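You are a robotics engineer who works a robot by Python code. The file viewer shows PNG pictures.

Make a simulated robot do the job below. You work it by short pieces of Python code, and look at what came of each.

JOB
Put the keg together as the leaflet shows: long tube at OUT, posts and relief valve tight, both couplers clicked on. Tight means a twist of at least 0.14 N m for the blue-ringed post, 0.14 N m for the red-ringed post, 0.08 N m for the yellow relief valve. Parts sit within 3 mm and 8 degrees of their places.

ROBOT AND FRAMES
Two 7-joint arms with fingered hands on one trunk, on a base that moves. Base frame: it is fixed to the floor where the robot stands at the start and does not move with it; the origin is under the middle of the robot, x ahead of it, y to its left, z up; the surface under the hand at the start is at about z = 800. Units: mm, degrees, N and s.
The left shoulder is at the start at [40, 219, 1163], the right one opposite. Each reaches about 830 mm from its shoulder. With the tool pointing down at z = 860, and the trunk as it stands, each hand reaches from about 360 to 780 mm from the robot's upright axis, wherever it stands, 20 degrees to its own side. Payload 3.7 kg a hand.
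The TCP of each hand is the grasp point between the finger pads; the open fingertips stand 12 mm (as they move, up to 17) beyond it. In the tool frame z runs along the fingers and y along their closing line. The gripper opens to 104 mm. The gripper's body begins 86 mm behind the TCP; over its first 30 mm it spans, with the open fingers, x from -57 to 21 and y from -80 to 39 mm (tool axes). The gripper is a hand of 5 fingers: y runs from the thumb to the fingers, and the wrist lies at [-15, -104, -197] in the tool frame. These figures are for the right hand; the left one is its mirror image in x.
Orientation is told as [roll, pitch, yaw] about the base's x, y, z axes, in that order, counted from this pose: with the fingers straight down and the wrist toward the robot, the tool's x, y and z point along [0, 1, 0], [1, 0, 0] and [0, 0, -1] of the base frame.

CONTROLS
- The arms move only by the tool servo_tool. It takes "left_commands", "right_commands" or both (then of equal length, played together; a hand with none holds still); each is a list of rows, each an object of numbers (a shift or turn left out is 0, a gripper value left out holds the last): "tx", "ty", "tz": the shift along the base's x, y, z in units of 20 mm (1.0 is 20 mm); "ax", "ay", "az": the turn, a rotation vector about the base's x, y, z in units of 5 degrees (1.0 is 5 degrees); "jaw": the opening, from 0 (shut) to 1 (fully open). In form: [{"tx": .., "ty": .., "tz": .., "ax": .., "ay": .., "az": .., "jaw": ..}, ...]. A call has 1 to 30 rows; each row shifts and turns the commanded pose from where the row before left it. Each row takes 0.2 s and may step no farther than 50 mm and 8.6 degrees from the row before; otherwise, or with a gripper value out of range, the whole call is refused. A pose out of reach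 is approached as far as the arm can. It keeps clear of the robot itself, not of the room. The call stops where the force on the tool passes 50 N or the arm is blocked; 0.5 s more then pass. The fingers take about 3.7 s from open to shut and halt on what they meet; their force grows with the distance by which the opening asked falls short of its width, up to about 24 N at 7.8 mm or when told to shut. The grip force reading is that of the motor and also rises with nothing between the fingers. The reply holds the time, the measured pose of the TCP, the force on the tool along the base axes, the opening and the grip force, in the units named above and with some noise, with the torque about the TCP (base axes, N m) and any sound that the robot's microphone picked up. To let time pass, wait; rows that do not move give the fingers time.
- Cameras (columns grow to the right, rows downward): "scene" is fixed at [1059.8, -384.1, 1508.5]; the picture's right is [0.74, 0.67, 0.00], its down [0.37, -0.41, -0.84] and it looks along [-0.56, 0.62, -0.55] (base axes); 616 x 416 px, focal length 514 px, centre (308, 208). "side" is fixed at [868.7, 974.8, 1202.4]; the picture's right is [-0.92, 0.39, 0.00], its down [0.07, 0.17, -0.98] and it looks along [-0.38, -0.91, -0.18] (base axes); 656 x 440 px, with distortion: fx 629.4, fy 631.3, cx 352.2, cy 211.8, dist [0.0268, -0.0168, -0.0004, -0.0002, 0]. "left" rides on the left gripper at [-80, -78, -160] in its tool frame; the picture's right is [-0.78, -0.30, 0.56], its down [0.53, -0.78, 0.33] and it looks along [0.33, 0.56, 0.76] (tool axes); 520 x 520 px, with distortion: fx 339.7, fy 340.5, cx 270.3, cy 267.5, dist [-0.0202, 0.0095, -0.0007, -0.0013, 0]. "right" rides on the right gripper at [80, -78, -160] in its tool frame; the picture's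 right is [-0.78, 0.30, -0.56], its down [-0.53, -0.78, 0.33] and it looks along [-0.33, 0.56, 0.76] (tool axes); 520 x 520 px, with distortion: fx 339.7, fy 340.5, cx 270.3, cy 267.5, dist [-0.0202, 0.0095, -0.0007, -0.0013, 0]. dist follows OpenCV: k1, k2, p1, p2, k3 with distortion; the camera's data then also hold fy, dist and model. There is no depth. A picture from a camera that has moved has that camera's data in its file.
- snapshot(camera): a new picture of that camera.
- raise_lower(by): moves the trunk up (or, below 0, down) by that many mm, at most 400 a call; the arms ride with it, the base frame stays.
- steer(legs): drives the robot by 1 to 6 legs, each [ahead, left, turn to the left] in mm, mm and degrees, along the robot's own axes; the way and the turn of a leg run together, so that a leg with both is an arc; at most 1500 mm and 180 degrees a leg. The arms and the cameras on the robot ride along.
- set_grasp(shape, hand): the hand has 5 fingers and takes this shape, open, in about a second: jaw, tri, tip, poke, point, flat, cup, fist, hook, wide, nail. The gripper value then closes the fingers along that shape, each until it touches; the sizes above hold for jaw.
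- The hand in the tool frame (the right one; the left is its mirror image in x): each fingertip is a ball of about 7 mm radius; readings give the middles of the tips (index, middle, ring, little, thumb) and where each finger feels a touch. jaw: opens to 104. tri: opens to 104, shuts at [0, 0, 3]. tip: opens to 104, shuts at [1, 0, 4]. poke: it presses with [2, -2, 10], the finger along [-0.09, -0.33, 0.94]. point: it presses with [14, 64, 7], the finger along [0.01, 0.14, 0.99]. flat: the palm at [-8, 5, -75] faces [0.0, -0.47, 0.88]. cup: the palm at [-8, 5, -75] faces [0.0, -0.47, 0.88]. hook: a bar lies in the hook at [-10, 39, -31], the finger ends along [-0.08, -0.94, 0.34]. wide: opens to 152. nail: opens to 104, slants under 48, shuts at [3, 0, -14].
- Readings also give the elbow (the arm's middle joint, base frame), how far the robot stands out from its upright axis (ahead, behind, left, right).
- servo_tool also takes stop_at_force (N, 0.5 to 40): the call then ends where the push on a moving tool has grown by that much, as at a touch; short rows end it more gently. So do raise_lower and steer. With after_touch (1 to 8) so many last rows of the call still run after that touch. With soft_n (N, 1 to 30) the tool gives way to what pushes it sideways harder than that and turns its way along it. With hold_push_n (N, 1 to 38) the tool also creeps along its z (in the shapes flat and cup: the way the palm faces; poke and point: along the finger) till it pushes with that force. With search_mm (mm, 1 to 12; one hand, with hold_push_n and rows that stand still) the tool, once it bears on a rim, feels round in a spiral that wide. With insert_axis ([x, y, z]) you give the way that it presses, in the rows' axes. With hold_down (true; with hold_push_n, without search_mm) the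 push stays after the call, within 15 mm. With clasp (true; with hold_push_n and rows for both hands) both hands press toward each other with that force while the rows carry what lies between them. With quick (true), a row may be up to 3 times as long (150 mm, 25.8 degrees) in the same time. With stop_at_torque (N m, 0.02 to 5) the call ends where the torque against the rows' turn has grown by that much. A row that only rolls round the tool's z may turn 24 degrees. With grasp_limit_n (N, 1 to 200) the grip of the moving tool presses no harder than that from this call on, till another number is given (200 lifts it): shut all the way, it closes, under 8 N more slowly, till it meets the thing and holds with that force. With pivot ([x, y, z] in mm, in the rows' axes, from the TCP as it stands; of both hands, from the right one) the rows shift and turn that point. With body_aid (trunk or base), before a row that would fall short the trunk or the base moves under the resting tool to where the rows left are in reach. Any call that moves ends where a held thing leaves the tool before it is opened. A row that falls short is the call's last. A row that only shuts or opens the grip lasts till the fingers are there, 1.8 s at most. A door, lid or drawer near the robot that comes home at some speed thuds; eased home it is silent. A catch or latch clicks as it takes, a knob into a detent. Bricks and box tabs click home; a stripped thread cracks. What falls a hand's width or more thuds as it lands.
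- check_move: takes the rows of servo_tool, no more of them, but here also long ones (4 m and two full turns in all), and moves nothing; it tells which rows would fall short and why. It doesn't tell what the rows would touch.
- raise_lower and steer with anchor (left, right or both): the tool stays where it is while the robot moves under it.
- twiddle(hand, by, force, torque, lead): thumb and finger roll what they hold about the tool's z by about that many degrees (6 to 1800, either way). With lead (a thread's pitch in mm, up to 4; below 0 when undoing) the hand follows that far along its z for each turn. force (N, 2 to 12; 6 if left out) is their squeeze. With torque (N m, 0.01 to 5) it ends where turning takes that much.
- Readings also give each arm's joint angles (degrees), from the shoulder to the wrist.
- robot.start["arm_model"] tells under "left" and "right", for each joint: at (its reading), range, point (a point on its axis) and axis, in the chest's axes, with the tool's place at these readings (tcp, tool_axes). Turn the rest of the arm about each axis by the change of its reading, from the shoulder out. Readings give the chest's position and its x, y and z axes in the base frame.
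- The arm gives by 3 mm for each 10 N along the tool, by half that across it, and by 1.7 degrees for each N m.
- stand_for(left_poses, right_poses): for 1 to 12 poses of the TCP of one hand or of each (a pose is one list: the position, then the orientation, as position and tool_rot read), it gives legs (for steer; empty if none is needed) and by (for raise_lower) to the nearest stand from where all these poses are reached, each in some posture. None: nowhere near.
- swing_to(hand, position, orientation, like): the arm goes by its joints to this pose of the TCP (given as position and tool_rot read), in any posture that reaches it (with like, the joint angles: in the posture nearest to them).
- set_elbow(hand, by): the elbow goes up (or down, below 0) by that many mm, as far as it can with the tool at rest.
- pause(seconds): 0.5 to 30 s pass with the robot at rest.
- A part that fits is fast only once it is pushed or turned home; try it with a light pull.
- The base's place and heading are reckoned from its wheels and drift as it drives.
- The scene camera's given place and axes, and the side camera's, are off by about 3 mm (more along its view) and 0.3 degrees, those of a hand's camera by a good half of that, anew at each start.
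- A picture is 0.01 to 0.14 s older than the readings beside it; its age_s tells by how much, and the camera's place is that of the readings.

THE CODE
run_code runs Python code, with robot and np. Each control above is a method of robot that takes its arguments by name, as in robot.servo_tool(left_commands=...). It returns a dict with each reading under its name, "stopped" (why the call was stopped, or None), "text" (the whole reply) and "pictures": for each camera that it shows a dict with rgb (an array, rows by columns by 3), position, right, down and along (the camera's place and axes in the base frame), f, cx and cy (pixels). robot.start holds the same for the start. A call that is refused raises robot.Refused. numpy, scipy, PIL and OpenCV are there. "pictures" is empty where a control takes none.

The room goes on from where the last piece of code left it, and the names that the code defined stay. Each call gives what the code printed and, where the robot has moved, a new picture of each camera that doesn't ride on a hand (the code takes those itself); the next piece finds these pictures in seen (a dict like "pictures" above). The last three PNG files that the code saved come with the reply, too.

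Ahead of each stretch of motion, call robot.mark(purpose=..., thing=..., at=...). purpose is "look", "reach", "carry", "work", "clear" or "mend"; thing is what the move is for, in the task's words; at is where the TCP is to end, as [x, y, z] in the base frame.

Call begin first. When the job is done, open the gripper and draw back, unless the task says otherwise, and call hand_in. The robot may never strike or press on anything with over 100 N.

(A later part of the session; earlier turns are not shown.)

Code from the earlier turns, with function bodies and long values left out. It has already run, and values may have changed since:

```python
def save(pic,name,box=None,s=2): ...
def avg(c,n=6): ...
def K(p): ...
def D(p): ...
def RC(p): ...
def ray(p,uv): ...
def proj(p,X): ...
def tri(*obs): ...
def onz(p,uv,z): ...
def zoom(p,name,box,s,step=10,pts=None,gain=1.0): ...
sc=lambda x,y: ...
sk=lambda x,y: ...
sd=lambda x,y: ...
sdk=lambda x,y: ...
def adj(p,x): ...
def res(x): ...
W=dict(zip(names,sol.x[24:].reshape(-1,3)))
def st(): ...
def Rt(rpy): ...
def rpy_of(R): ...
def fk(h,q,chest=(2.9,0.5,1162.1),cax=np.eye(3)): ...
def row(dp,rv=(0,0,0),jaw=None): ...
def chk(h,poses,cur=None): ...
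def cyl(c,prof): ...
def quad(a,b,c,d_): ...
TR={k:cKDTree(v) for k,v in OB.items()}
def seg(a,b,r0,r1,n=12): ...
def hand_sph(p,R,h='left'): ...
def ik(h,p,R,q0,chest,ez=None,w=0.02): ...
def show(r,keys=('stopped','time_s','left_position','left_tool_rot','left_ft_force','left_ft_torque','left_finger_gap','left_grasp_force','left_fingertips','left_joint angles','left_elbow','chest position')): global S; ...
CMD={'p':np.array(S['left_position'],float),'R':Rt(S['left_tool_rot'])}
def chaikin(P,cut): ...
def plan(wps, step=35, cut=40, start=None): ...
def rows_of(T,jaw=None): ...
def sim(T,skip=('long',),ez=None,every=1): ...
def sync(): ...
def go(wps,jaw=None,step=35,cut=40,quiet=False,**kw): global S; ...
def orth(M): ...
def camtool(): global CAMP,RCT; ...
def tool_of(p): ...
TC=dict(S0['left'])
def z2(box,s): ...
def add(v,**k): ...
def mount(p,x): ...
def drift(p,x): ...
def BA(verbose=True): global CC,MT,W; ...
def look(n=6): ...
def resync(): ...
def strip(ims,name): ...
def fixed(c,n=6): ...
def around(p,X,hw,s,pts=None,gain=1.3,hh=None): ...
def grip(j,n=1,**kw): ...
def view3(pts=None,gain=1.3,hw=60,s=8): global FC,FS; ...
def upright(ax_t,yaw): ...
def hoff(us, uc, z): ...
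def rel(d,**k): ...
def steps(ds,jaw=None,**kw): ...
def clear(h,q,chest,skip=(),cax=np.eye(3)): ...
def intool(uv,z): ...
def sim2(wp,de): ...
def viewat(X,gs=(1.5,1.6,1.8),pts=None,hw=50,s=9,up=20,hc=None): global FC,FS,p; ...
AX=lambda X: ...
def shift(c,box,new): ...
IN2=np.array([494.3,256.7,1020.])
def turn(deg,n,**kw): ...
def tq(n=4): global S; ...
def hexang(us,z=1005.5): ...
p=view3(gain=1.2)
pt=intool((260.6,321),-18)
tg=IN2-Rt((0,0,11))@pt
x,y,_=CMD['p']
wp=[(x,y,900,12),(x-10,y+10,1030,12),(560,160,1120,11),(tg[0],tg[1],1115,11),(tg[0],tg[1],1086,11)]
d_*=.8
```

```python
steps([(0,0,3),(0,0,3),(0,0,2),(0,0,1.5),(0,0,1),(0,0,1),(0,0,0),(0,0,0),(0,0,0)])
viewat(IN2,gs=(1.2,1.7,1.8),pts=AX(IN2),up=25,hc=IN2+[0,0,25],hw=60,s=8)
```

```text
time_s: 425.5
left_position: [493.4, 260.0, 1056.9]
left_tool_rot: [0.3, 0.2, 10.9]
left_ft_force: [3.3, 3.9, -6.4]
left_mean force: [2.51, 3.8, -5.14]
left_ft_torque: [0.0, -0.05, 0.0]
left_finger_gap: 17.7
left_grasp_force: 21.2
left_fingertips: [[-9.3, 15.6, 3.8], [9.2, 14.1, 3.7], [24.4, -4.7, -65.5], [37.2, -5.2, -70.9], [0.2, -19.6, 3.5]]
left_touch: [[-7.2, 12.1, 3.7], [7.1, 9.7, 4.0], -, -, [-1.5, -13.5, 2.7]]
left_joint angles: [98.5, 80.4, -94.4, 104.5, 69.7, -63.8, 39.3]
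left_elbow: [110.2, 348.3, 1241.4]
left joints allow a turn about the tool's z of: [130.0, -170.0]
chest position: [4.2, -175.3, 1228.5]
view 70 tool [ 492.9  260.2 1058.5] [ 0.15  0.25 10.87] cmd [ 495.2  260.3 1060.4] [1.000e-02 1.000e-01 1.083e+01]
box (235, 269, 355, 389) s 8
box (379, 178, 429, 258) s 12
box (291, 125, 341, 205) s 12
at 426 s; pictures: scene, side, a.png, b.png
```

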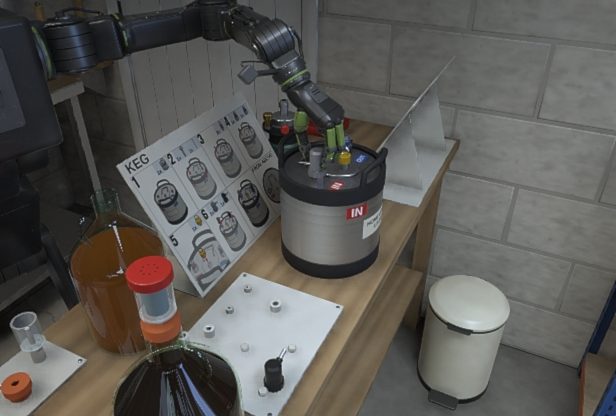

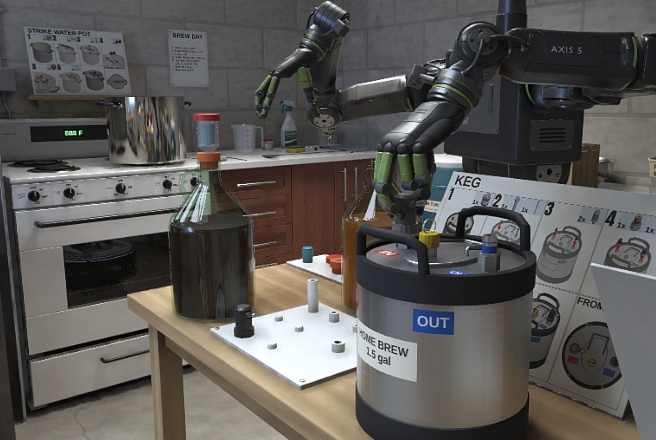

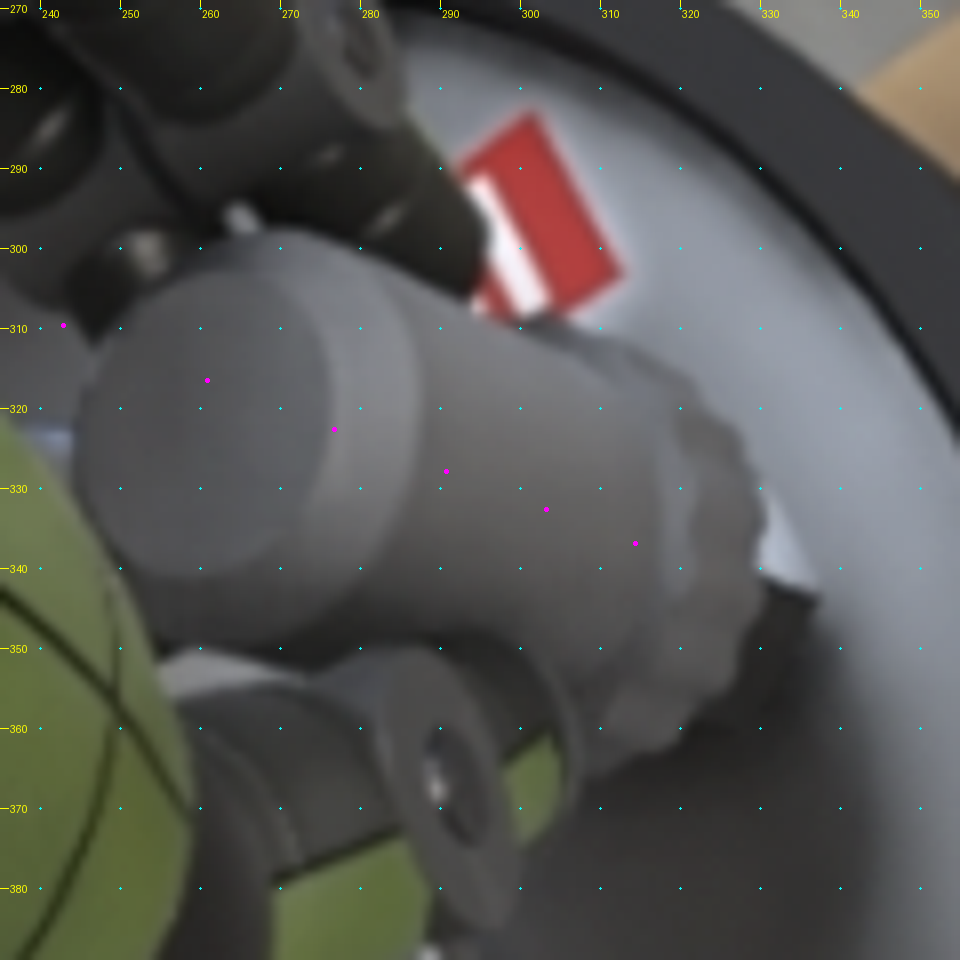

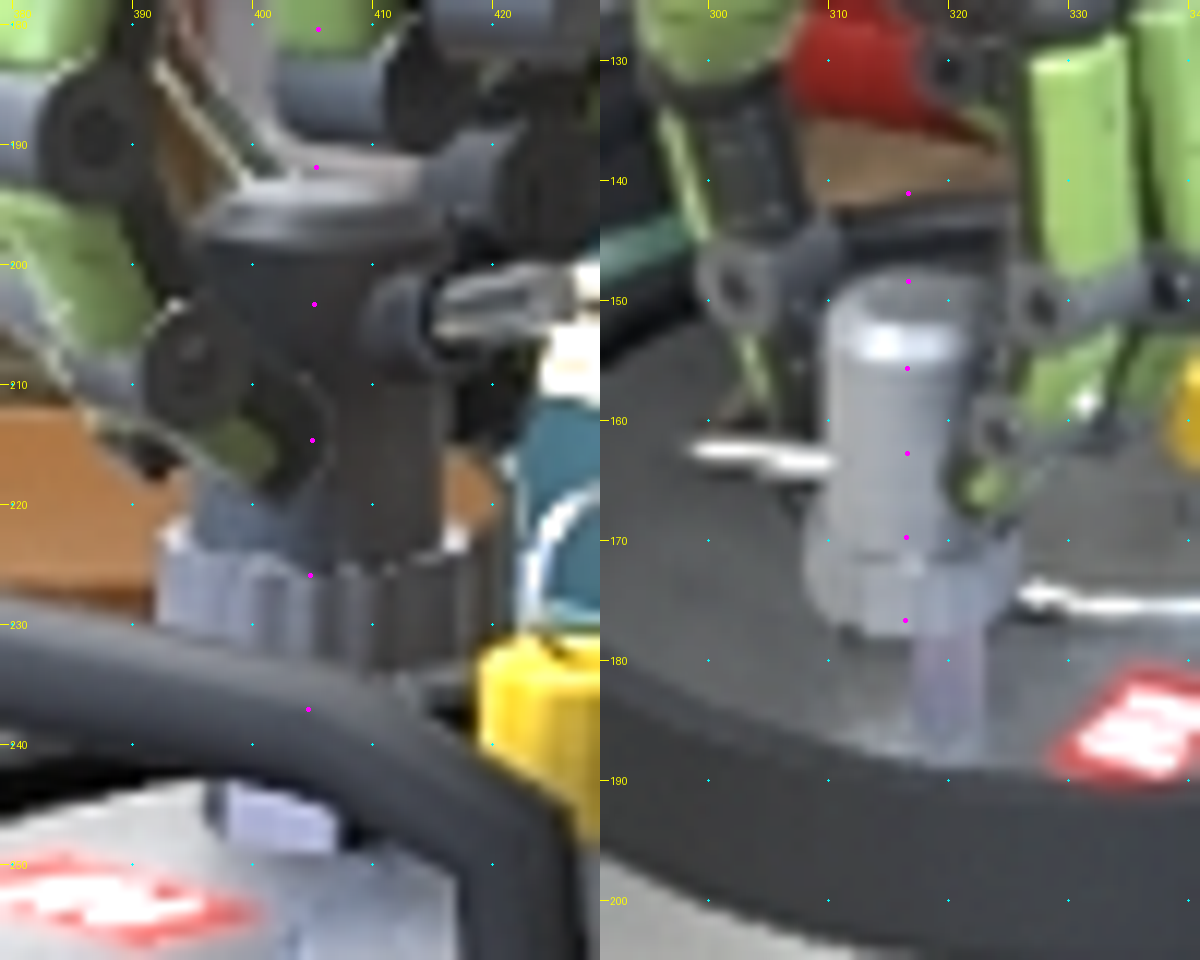

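```python
robot.mark(purpose='clear',thing='grey coupler',at=[495,260,1125])
steps([(0,0,-2.0)])
grip(0.42,2)
resync();print(CMD['p'],rpy_of(CMD['R']))
view3()
```

```text
time_s: 426.1
left_position: [493.5, 260.0, 1056.8]
left_tool_rot: [0.2, 0.1, 10.9]
left_ft_force: [2.9, 2.9, -3.1]
left_ft_torque: [0.01, -0.05, -0.04]
left_finger_gap: 17.4
left_grasp_force: 22.2
left_fingertips: [[-9.3, 15.6, 3.8], [9.2, 14.1, 3.7], [24.4, -4.7, -65.5], [37.2, -5.2, -70.9], [0.2, -19.6, 3.5]]
left_touch: [[-6.8, 12.2, 4.2], [7.3, 10.7, 4.2], -, -, [-0.3, -13.7, 2.6]]
left_joint angles: [98.4, 80.4, -94.4, 104.3, 69.7, -63.5, 39.3]
left_elbow: [110.8, 351.8, 1240.2]
left joints allow a turn about the tool's z of: [130.0, -170.0]
chest position: [2.1, -176.4, 1229.4]
time_s: 428.6
left_position: [493.4, 260.1, 1056.5]
left_tool_rot: [0.2, 0.1, 10.9]
left_ft_force: [0.2, 0.5, 0.2]
left_mean force: [0.65, 0.8, -0.08]
left_ft_torque: [0.03, 0.03, -0.04]
left_finger_gap: 43.6
left_grasp_force: 0.1
left_fingertips: [[-9.3, 29.3, 3.9], [8.9, 29.3, 4.1], [24.5, -6.9, -56.3], [35.2, -7.8, -61.6], [-0.1, -29.9, 2.8]]
left_joint angles: [98.3, 80.4, -94.4, 104.0, 69.8, -63.2, 39.0]
left_elbow: [110.8, 351.8, 1240.2]
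left joints allow a turn about the tool's z of: [130.0, -160.0]
chest position: [3.1, -175.7, 1229.3]
[ 494.86840685  259.40765829 1056.92756024] [-0.07995045  0.04481754 10.84824705]
view 71 tool [ 494.9  259.4 1056.9] [-0.08  0.04 10.85] cmd [ 494.9  259.4 1056.9] [-0.08  0.04 10.85]
box (218, 269, 338, 389) s 8
box (375, 169, 435, 249) s 10
box (287, 119, 347, 199) s 10
at 429 s; pictures: scene, side, a.png, b.png
```

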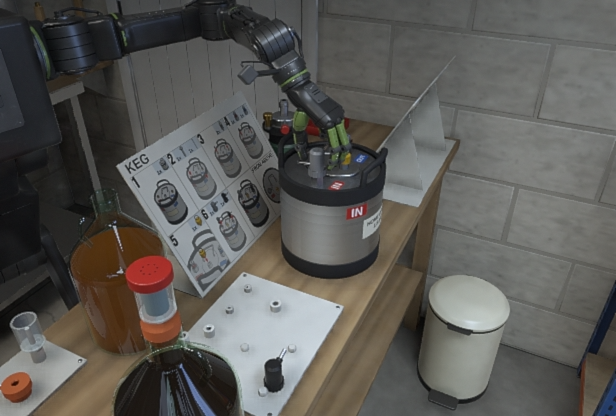

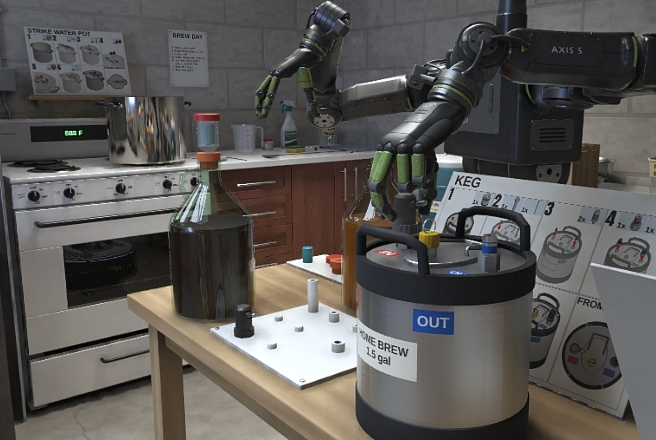

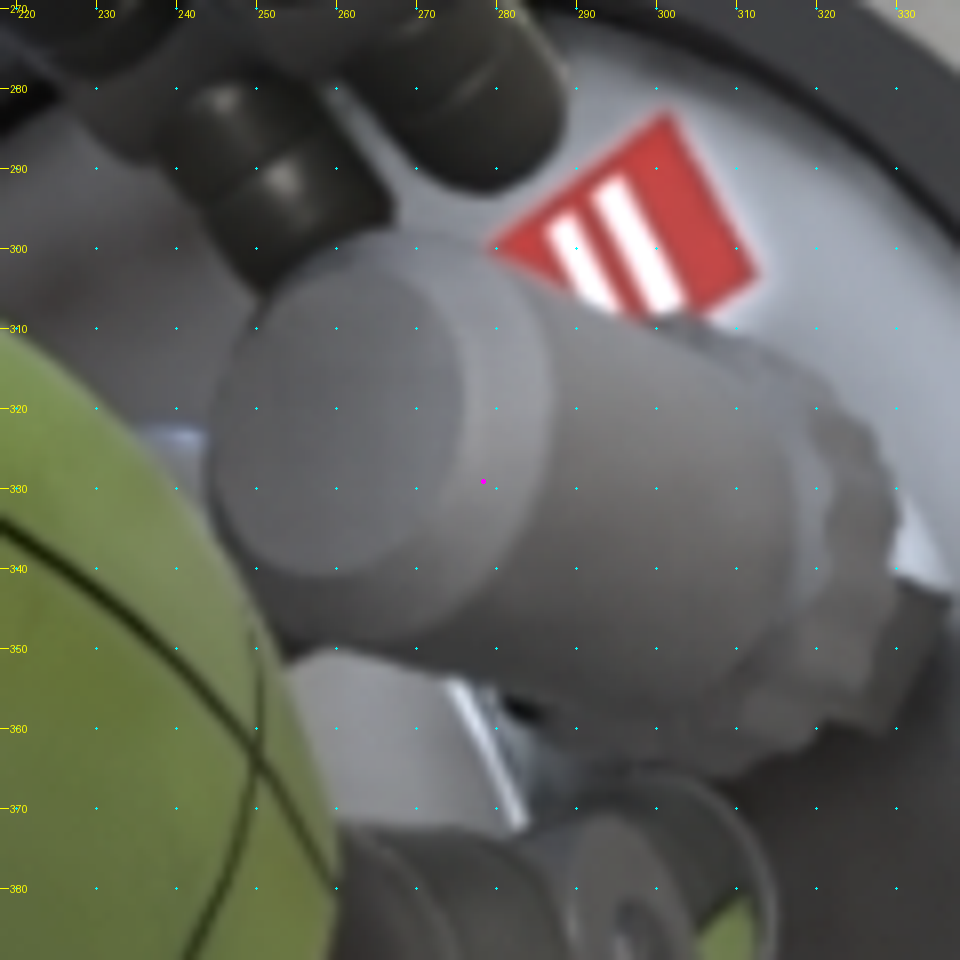

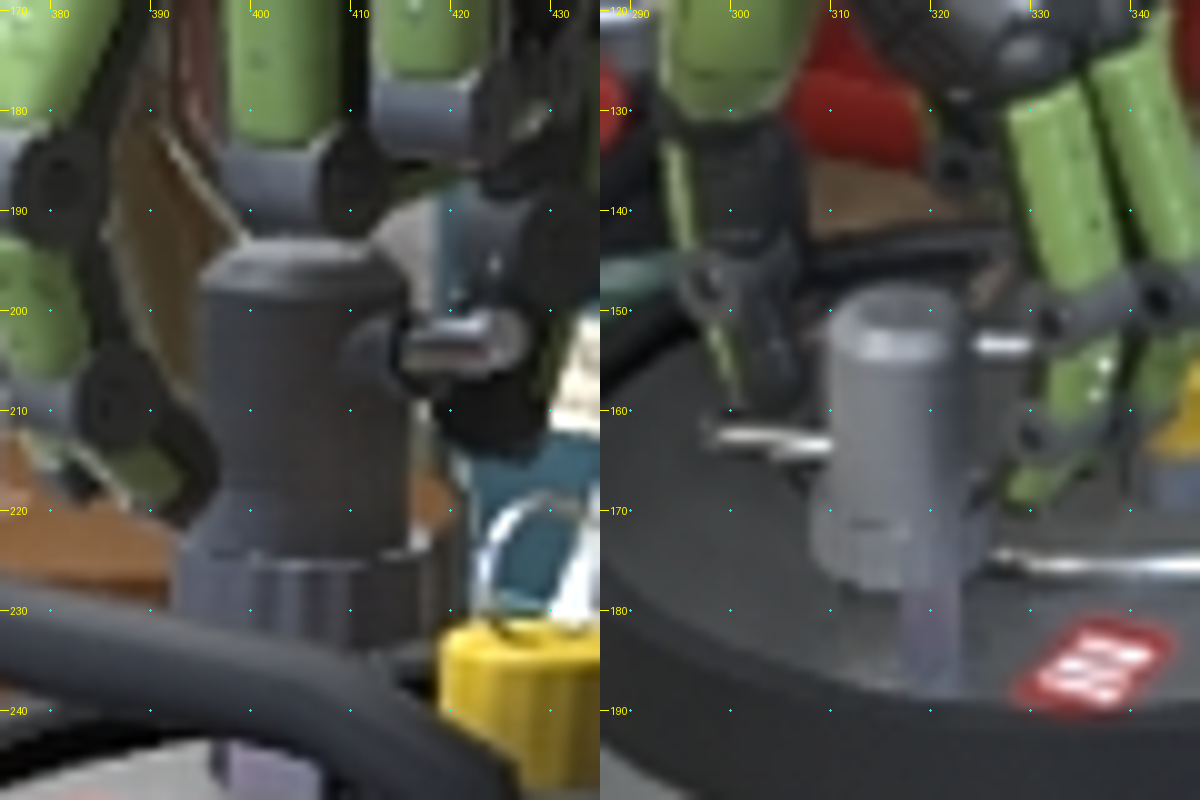

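```python
print({k:np.round(v,1).tolist() for k,v in W.items()})
print(list(TR))
for yaw in (-25,-15,-8,0,8):
    wp=[(495,259.4,1125,10.8),(560,120,1125,0),(650.6,-20.4,1000,yaw),(650.6,-20.4,882,yaw),(650.6,-20.4,839,yaw)]
    print(yaw);sim(plan(wp)[4:])
FS,FC=fixed('side'),fixed('scene')
strip([around(FS,W['black']-[0,0,20],35,9,hh=40),around(FC,W['black']-[0,0,20],35,9,hh=40)],'b.png')
```

```text
{'red': [599.6, 126.7, 848.5], 'blue': [577.2, -31.9, 848.5], 'short': [487.9, -23.9, 848.4], 'long': [505.6, -86.5, 1012.8], 'gray': [622.8, 51.7, 858.0], 'black': [650.6, -20.4, 858.1], 'sA': [615.5, 184.8, 809.3], 'cA': [622.1, 196.4, 807.0], 'sB': [687.6, -65.2, 809.3], 'cB': [699.5, -71.8, 806.8], 'cC': [479.2, -135.7, 806.9], 'IN': [495.1, 259.1, 1020.0], 'OUT': [455.3, 393.6, 1020.1], 'REL': [499.9, 333.4, 1025.8], 'l1': [514.9, 290.8, 1006.9], 'l2': [533.9, 296.4, 1006.7], 'l3': [524.4, 258.6, 1006.1], 'valve': [529.3, 102.7, 838.1], 'longholder': [506.0, -86.3, 867.9], 'sD': [413.3, 126.1, 809.3], 'cD': [401.2, 132.9, 806.9], 'pop1': [451.9, 101.1, 839.6], 'pop2': [469.7, 38.4, 839.6], 'peg1': [559.9, -3.0, 815.3], 'peg2': [650.2, -44.6, 814.5], 'sC': [485.5, -123.7, 809.3], 'peg3': [576.9, -65.8, 817.5]}
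['leaf', 'amber', 'dark', 'keg', 'handles', 'long']
-25
worst ((54, 'upper', 'leaf'), [651.0, -20.0, 839.0, 0.0, 0.0, -25.0], np.float64(0.0)) end [(54, 'upper', 'leaf'), (70, 'fing', 'dark'), (71, 'palm', 'dark')] elbow [ 318.  166. 1136.]
-15
worst ((54, 'upper', 'leaf'), [651.0, -20.0, 839.0, 0.0, 0.0, -15.0], np.float64(0.0)) end [(54, 'upper', 'leaf'), (60, 'cam', 'dark'), (72, 'palm', 'dark')] elbow [ 318.  166. 1135.]
-8
worst ((46, 'cam', 'dark'), [651.0, -20.0, 839.0, 0.0, 0.0, -8.0], np.float64(0.0)) end [(46, 'cam', 'dark'), (55, 'upper', 'leaf'), (73, 'palm', 'dark')] elbow [ 320.  162. 1137.]
0
worst ((31, 'cam', 'dark'), [651.0, -20.0, 839.0, 0.0, 0.0, 0.0], np.float64(0.0)) end [(31, 'cam', 'dark'), (70, 'upper', 'leaf'), (75, 'palm', 'dark')] elbow [ 330.  152. 1157.]
8
worst ((16, 'cam', 'dark'), [651.0, -20.0, 839.0, 0.0, 0.0, 8.0], np.float64(0.0)) end [(16, 'cam', 'dark'), (64, 'upper', 'leaf'), (76, 'palm', 'dark')] elbow [ 330.  145. 1148.]
box (209, 277, 279, 357) s 9
box (238, 331, 308, 411) s 9
at 429 s; pictures: b.png
```

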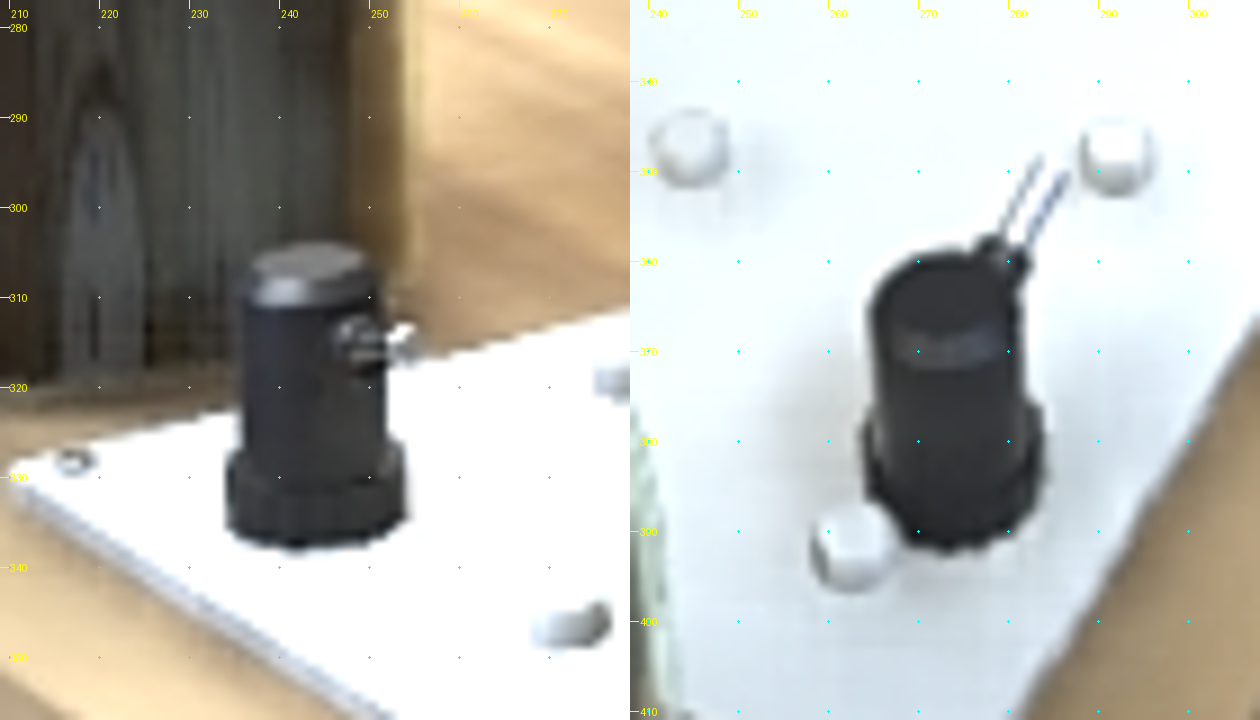

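```python
robot.mark(purpose='reach',thing='black coupler',at=[650.6,-20.4,839])
wp=[(494.9,259.4,1130,10.8),(575,110,1120,0),(650.6,-20.4,990,-8),(650.6,-20.4,882,-8)]
T=plan(wp,32,35);print(len(T));print(T[:6].round(1));sim(T[3:])
go(wp,jaw=0.42,step=32,cut=35)
viewat(W['black'],up=0,hw=45,s=10)
for uv in [proj(p,W['black'])]: print(uv,intool(uv,23))
```

```text
20
[[ 4.9490e+02  2.5940e+02  1.0569e+03 -1.0000e-01  0.0000e+00  1.0800e+01]
 [ 4.9490e+02  2.5940e+02  1.0680e+03 -1.0000e-01  0.0000e+00  1.0800e+01]
 [ 4.9490e+02  2.5940e+02  1.0903e+03 -0.0000e+00  0.0000e+00  1.0800e+01]
 [ 4.9860e+02  2.5250e+02  1.1199e+03 -0.0000e+00  0.0000e+00  1.0300e+01]
 [ 5.1190e+02  2.2760e+02  1.1279e+03  0.0000e+00  0.0000e+00  8.5000e+00]
 [ 5.2620e+02  2.0100e+02  1.1261e+03  0.0000e+00  0.0000e+00  6.6000e+00]]
worst ((65, 'cam', 'dark'), [651.0, -20.0, 882.0, 0.0, 0.0, -8.0], np.float64(0.0)) end [(65, 'cam', 'dark'), (73, 'palm', 'dark'), (74, 'upper', 'leaf')] elbow [ 322.  175. 1163.]
time_s: 433.4
left_position: [647.9, -21.0, 883.1]
left_tool_rot: [0.4, -0.1, -7.7]
left_ft_force: [-0.6, -0.6, 0.2]
left_ft_torque: [0.04, 0.0, 0.0]
left_finger_gap: 43.6
left_grasp_force: 0.0
left_fingertips: [[-9.3, 29.3, 3.9], [8.9, 29.3, 4.1], [24.5, -7.3, -54.8], [35.2, -7.8, -61.6], [-0.1, -29.9, 2.8]]
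left_joint angles: [77.9, 28.8, -97.6, 69.0, 55.9, -45.4, 49.0]
left_elbow: [319.4, 176.6, 1166.6]
left joints allow a turn about the tool's z of: [60.0, -80.0]
chest position: [3.6, -178.9, 1229.6]
view 72 tool [648.6 -20.4 884.6] [ 0.29 -0.06 -7.66] cmd [650.6 -20.4 882. ] [ 0.  0. -8.]
box (255, 289, 345, 379) s 10
box (218, 266, 268, 346) s 12
box (247, 323, 297, 403) s 12
[300.03035248 334.95816135] [-1.3  0.4 23. ]
at 433 s; pictures: scene, side, a.png, b.png
```

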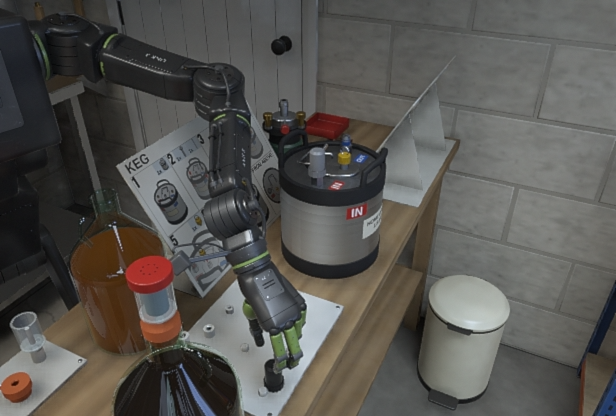

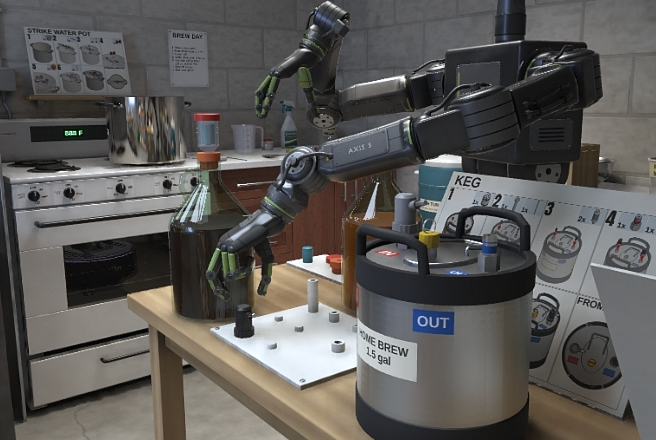

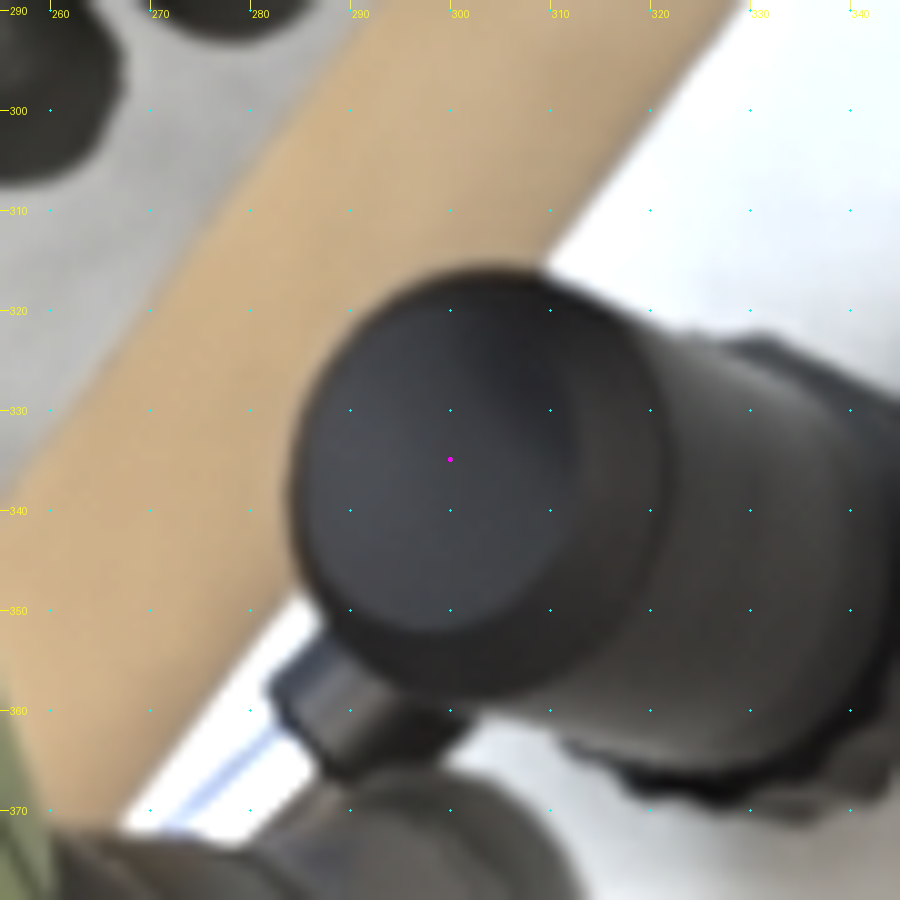

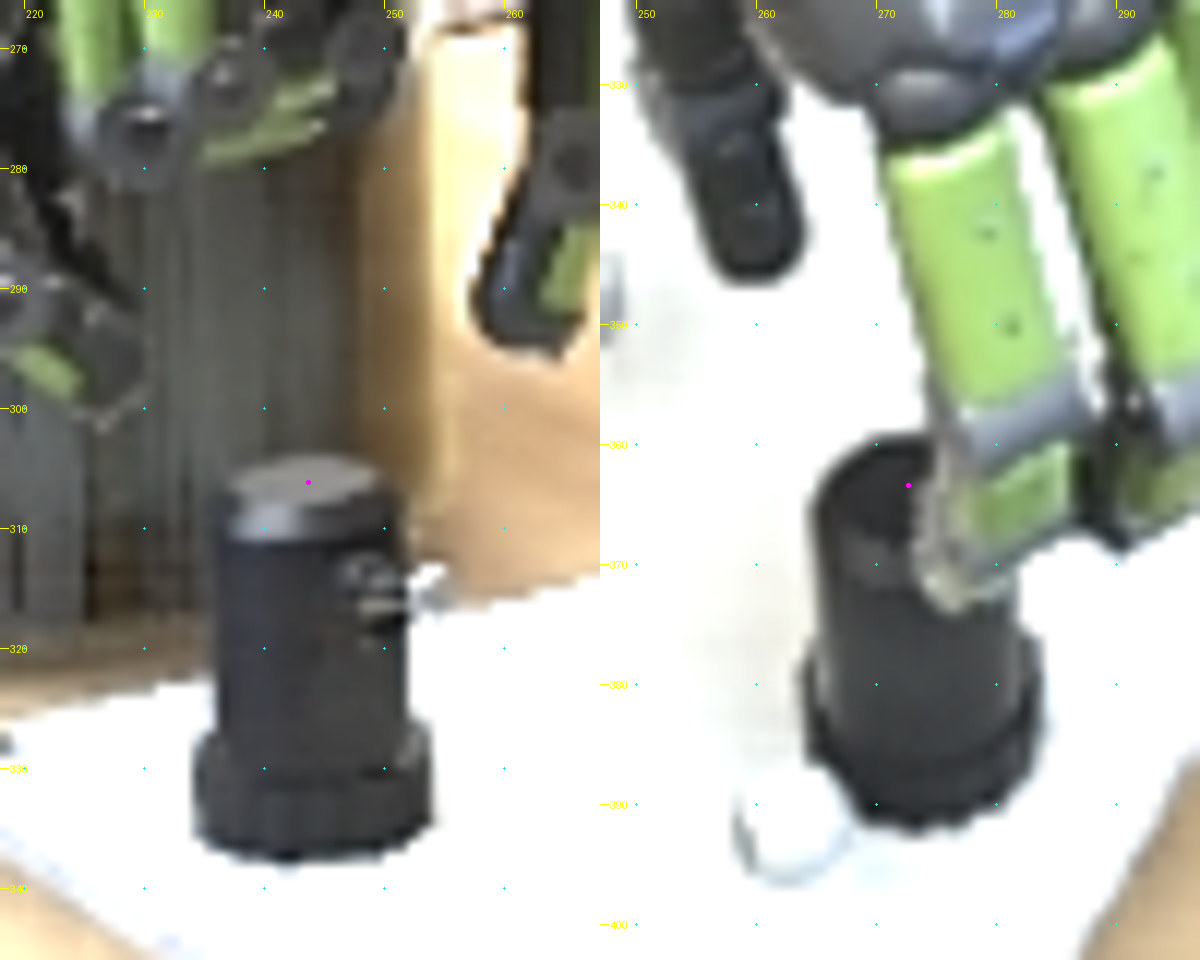

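```python
uv=(299.3,335.0)
for z in (23,25,26.5): print(z,intool(uv,z))
e=intool(uv,25.5)-[0,0.3,25.5]; d=CMD['R']@e; print(d)
rel(np.array([d[0],d[1],-44.]),step=16,stop_at_force=4)
view3(gain=1.6)
print(proj(mount(TC,MT),[0,0.3,-18]))
```

```text
23 [-0.9  0.6 23. ]
25 [-0.   1.5 25. ]
26.5 [ 0.6  2.1 26.5]
[1.41420992 0.00321127 0.        ]
time_s: 435.6
left_position: [651.0, -20.6, 839.6]
left_tool_rot: [0.4, -0.1, -7.7]
left_ft_force: [-1.1, 0.1, -0.5]
left_ft_torque: [0.01, 0.0, -0.01]
left_finger_gap: 43.6
left_grasp_force: 0.1
left_fingertips: [[-9.3, 29.3, 3.9], [8.9, 29.3, 4.1], [24.5, -7.3, -54.8], [35.2, -7.8, -61.6], [-0.1, -29.9, 2.8]]
left_joint angles: [73.2, 25.9, -97.5, 62.8, 53.7, -41.0, 48.4]
left_elbow: [318.4, 163.5, 1143.4]
left joints allow a turn about the tool's z of: [10.0, -70.0]
chest position: [3.7, -179.0, 1229.6]
view 73 tool [651.1 -21.8 841.3] [ 0.36 -0.11 -7.71] cmd [652.  -20.4 838. ] [ 0.  0. -8.]
box (218, 269, 338, 389) s 8
box (213, 275, 273, 355) s 10
box (242, 331, 302, 411) s 10
[259.75977521 321.93224484]
at 436 s; pictures: scene, side, a.png, b.png
```

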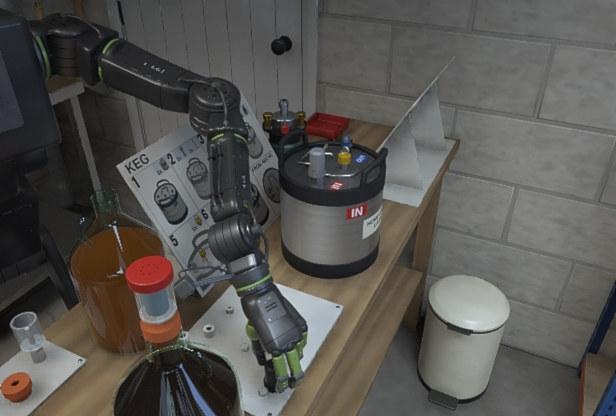

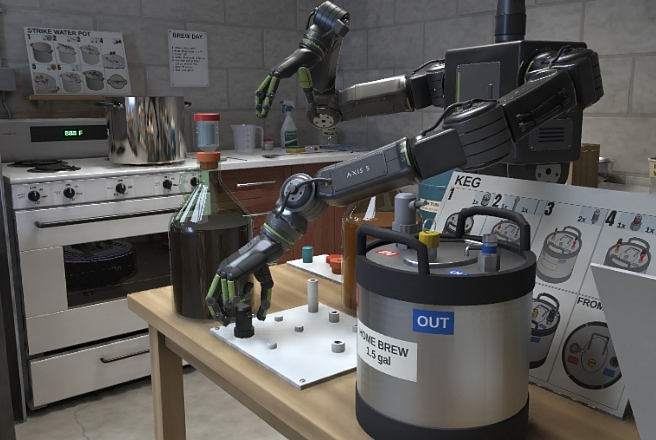

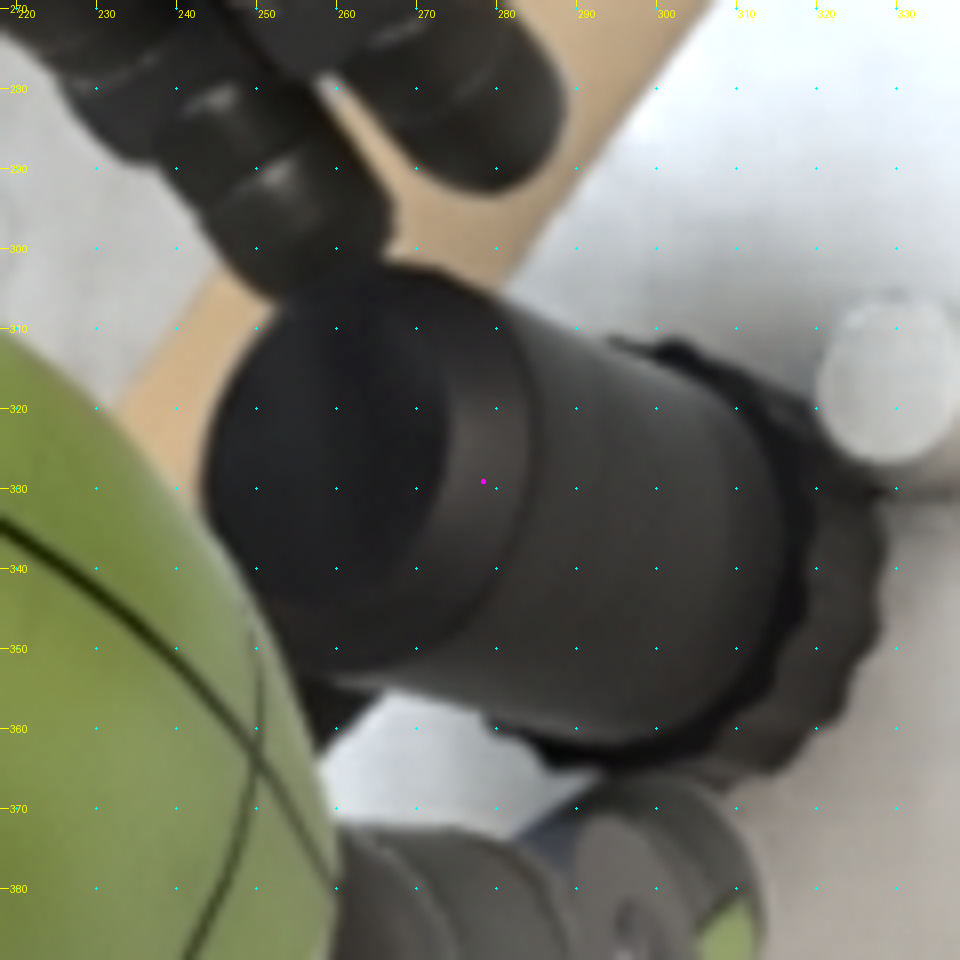

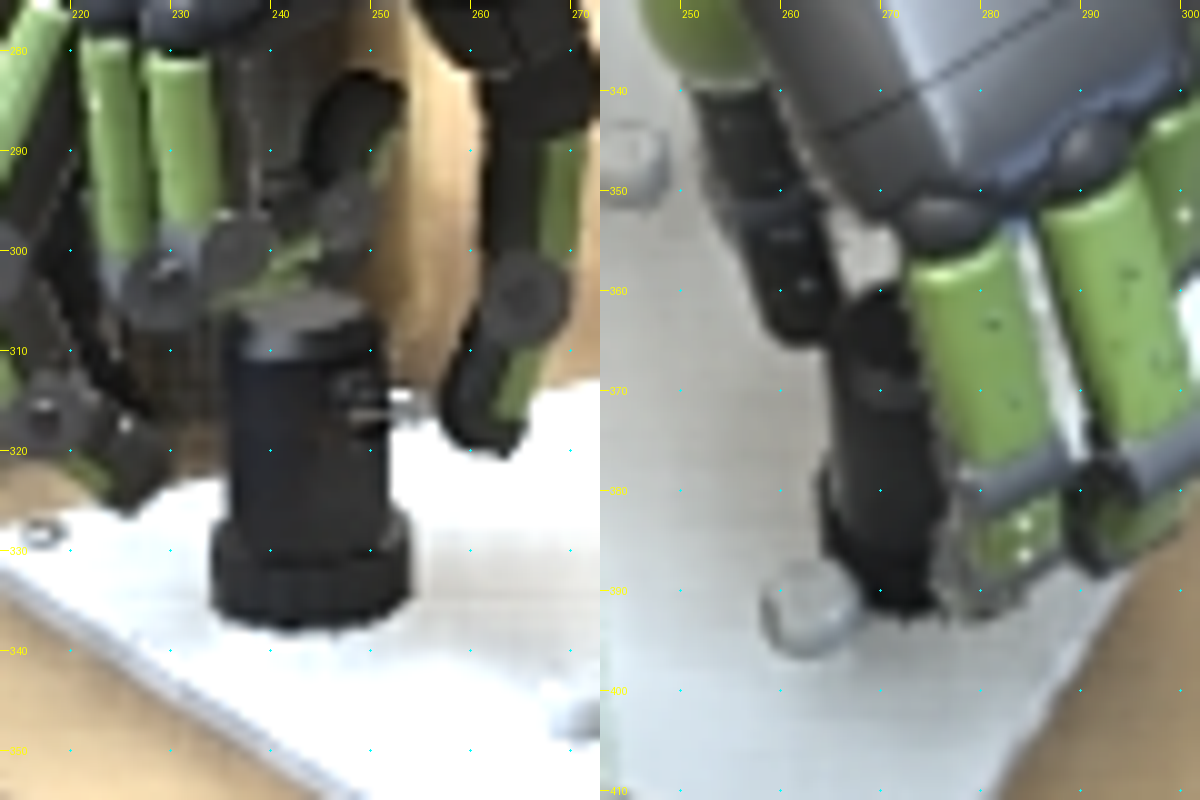

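```python
e=intool((258.3,325.8),-18)-[0,0.3,-18]; d=CMD['R']@e; print(e,d)
steps([(d[0]*.9,d[1]*.9,0)],jaw=0.33,grasp_limit_n=14)
grip(0,2,grasp_limit_n=14)
view3(gain=1.6)
```

```text
[ 1.5 -1.5  0. ] [-1.27664245  1.69416175  0.        ]
time_s: 436.2
left_position: [649.5, -21.5, 841.5]
left_tool_rot: [0.4, -0.1, -7.6]
left_ft_force: [-0.3, 0.8, -0.1]
left_ft_torque: [-0.01, 0.03, 0.0]
left_finger_gap: 36.0
left_grasp_force: 0.0
left_fingertips: [[-9.3, 23.7, 3.3], [8.8, 24.5, 3.1], [24.9, -7.5, -56.1], [37.7, -7.7, -61.8], [0.3, -21.6, 3.1]]
left_joint angles: [73.3, 26.3, -97.5, 63.5, 53.4, -41.2, 48.9]
left_elbow: [319.4, 162.4, 1141.7]
left joints allow a turn about the tool's z of: [10.0, -70.0]
chest position: [3.6, -178.9, 1229.6]
time_s: 437.7
left_position: [649.7, -21.5, 841.5]
left_tool_rot: [0.4, -0.1, -7.6]
left_ft_force: [-0.5, 0.4, 0.8]
left_mean force: [0.0, -0.06, 0.23]
left_ft_torque: [0.0, -0.01, -0.04]
left_finger_gap: 20.7
left_grasp_force: 11.2
left_fingertips: [[-9.0, 17.4, 4.9], [7.6, 17.4, 4.3], [24.9, -7.2, -61.4], [36.0, -7.9, -67.3], [0.3, -19.2, 3.3]]
left_touch: [[-7.4, 11.8, 3.4], [5.9, 13.3, 4.6], -, -, [-1.7, -12.8, 2.8]]
left_joint angles: [73.3, 26.3, -97.5, 63.5, 53.4, -41.2, 48.9]
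left_elbow: [319.4, 162.4, 1141.7]
left joints allow a turn about the tool's z of: [10.0, -70.0]
chest position: [3.6, -178.9, 1229.6]
view 74 tool [649.7 -21.4 841. ] [ 0.4  -0.11 -7.68] cmd [650.9 -18.9 838. ] [ 0.  0. -8.]
box (218, 269, 338, 389) s 8
box (214, 275, 274, 355) s 10
box (242, 330, 302, 410) s 10
at 438 s; pictures: scene, side, a.png, b.png
```

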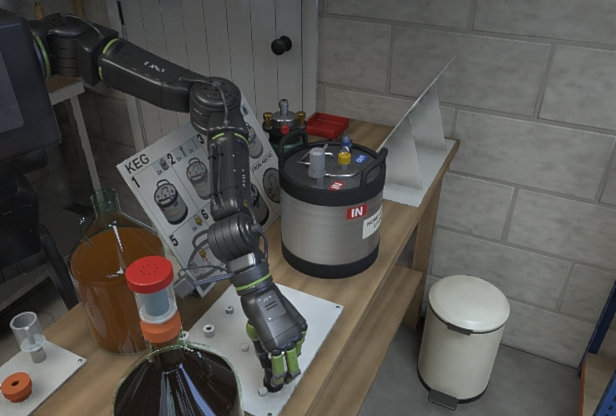

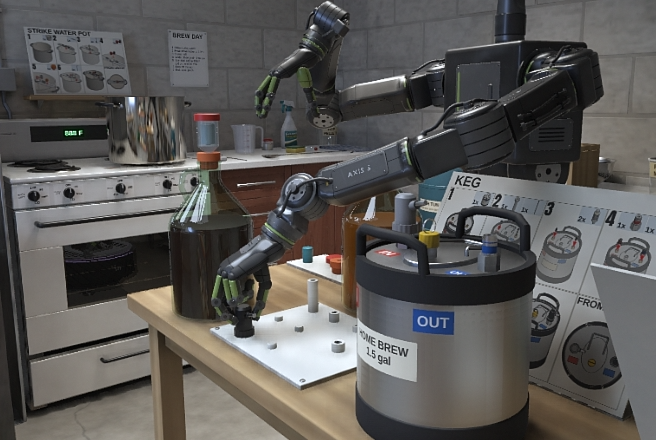

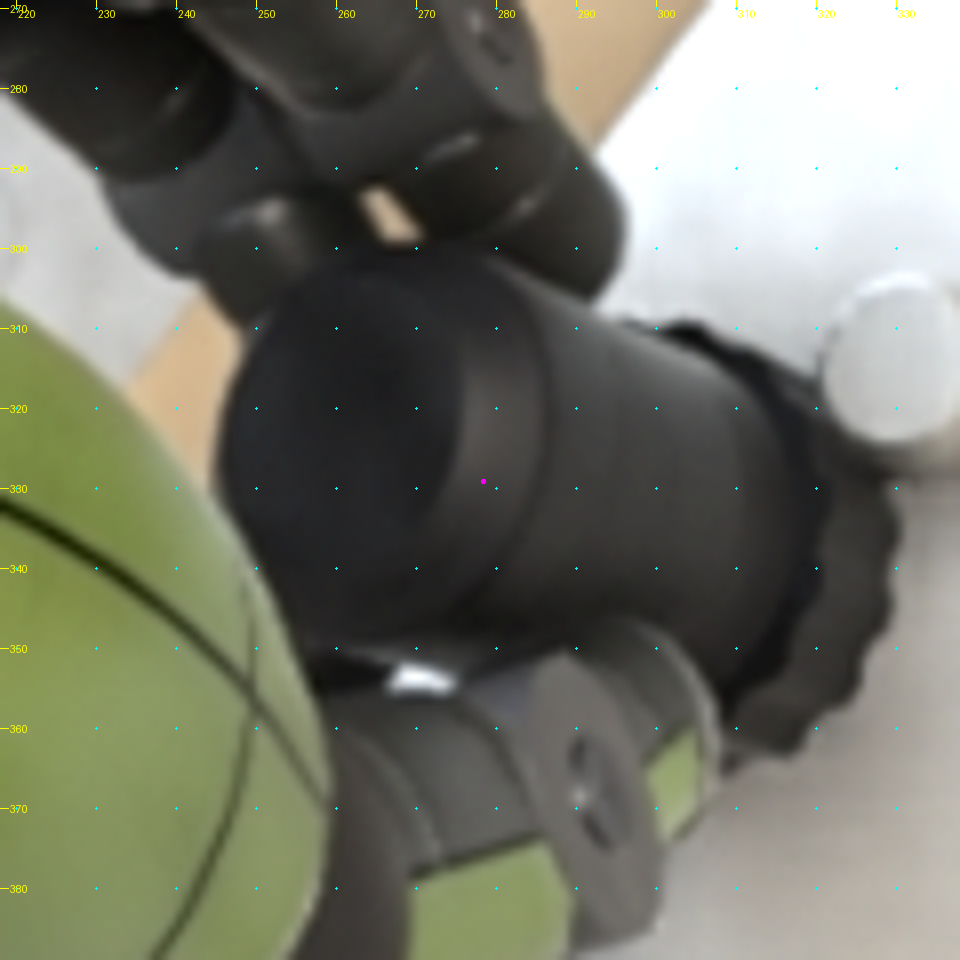

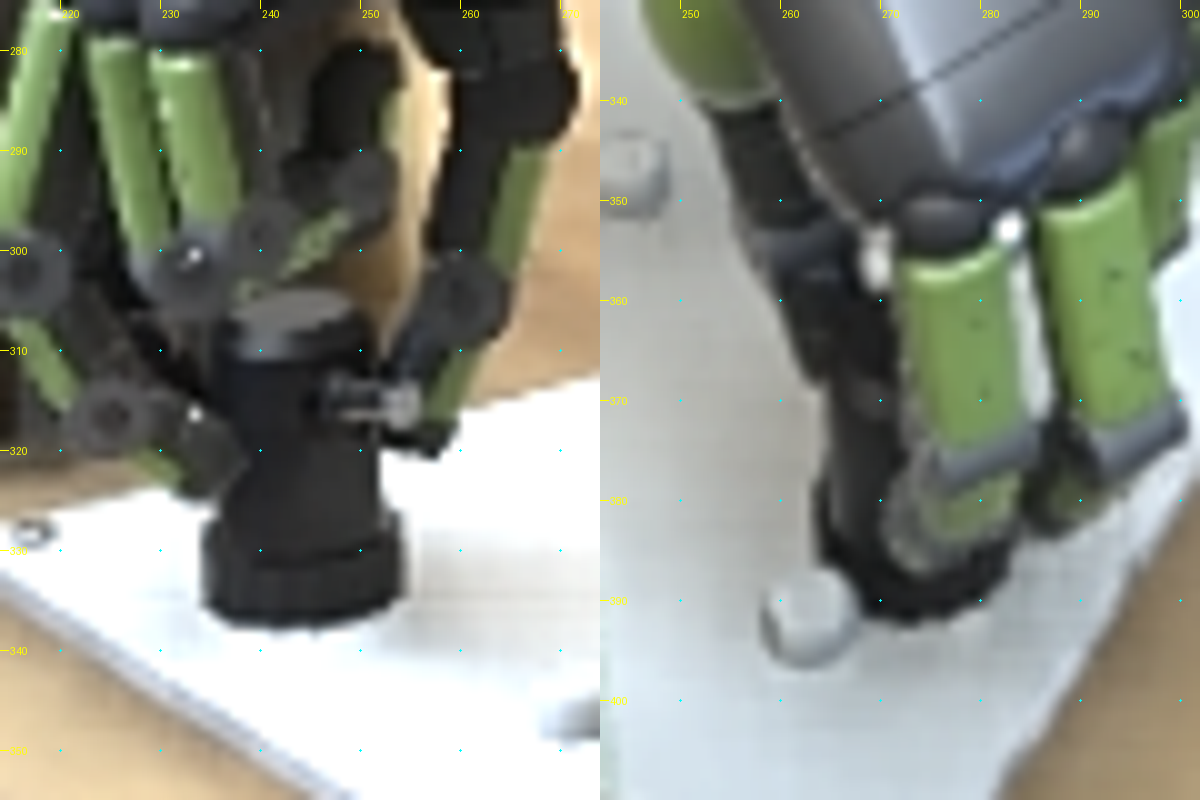

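```python
robot.mark(purpose='carry',thing='black coupler',at=[457,392.5,1060])
wp=[(650.5,-20,960,-8),(610,130,1135,-7),(520,340,1138,-5),(457,392.5,1135,-4.7),(457,392.5,1088,-4.7)]
T=plan(wp,30,35);print(len(T));sim(T)
go(wp,step=30,cut=35)
X=np.array([456.5,392.5,1050.])
viewat(X,gs=(1.6,1.8,2.0),pts=AX(X),up=20,hw=55,s=8)
```

```text
27
worst ((47, 'cam', 'dark'), [651.0, -19.0, 838.0, 0.0, 0.0, -8.0], np.float64(0.0)) end [(85, 'fing', 'handles'), (115, 'fing', 'keg'), (117, 'palm', 'handles')] elbow [  72.  356. 1233.]
time_s: 443.4
left_position: [452.6, 391.9, 1088.8]
left_tool_rot: [0.3, 0.0, -4.7]
left_ft_force: [-0.1, 0.6, -0.7]
left_ft_torque: [0.03, 0.02, 0.01]
left_finger_gap: 20.5
left_grasp_force: 12.5
left_fingertips: [[-8.4, 16.7, 4.1], [9.2, 17.4, 4.3], [25.3, -4.9, -65.6], [36.5, -5.3, -71.3], [0.2, -18.6, 2.9]]
left_touch: [[-6.7, 12.7, 4.6], [7.8, 13.4, 3.8], -, -, [0.1, -13.5, 3.5]]
left_joint angles: [93.8, 88.5, -82.8, 82.0, 95.8, -64.4, -12.7]
left_elbow: [62.4, 358.9, 1234.4]
left joints allow a turn about the tool's z of: [70.0, -170.0]
chest position: [2.2, -176.4, 1228.0]
view 75 tool [ 454.7  392.1 1089.1] [ 0.32  0.02 -4.79] cmd [ 457.   392.5 1088. ] [ 0.   0.  -4.7]
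box (254, 283, 364, 393) s 8
box (465, 175, 515, 255) s 12
box (321, 85, 371, 165) s 12
at 443 s; pictures: scene, side, a.png, b.png
```

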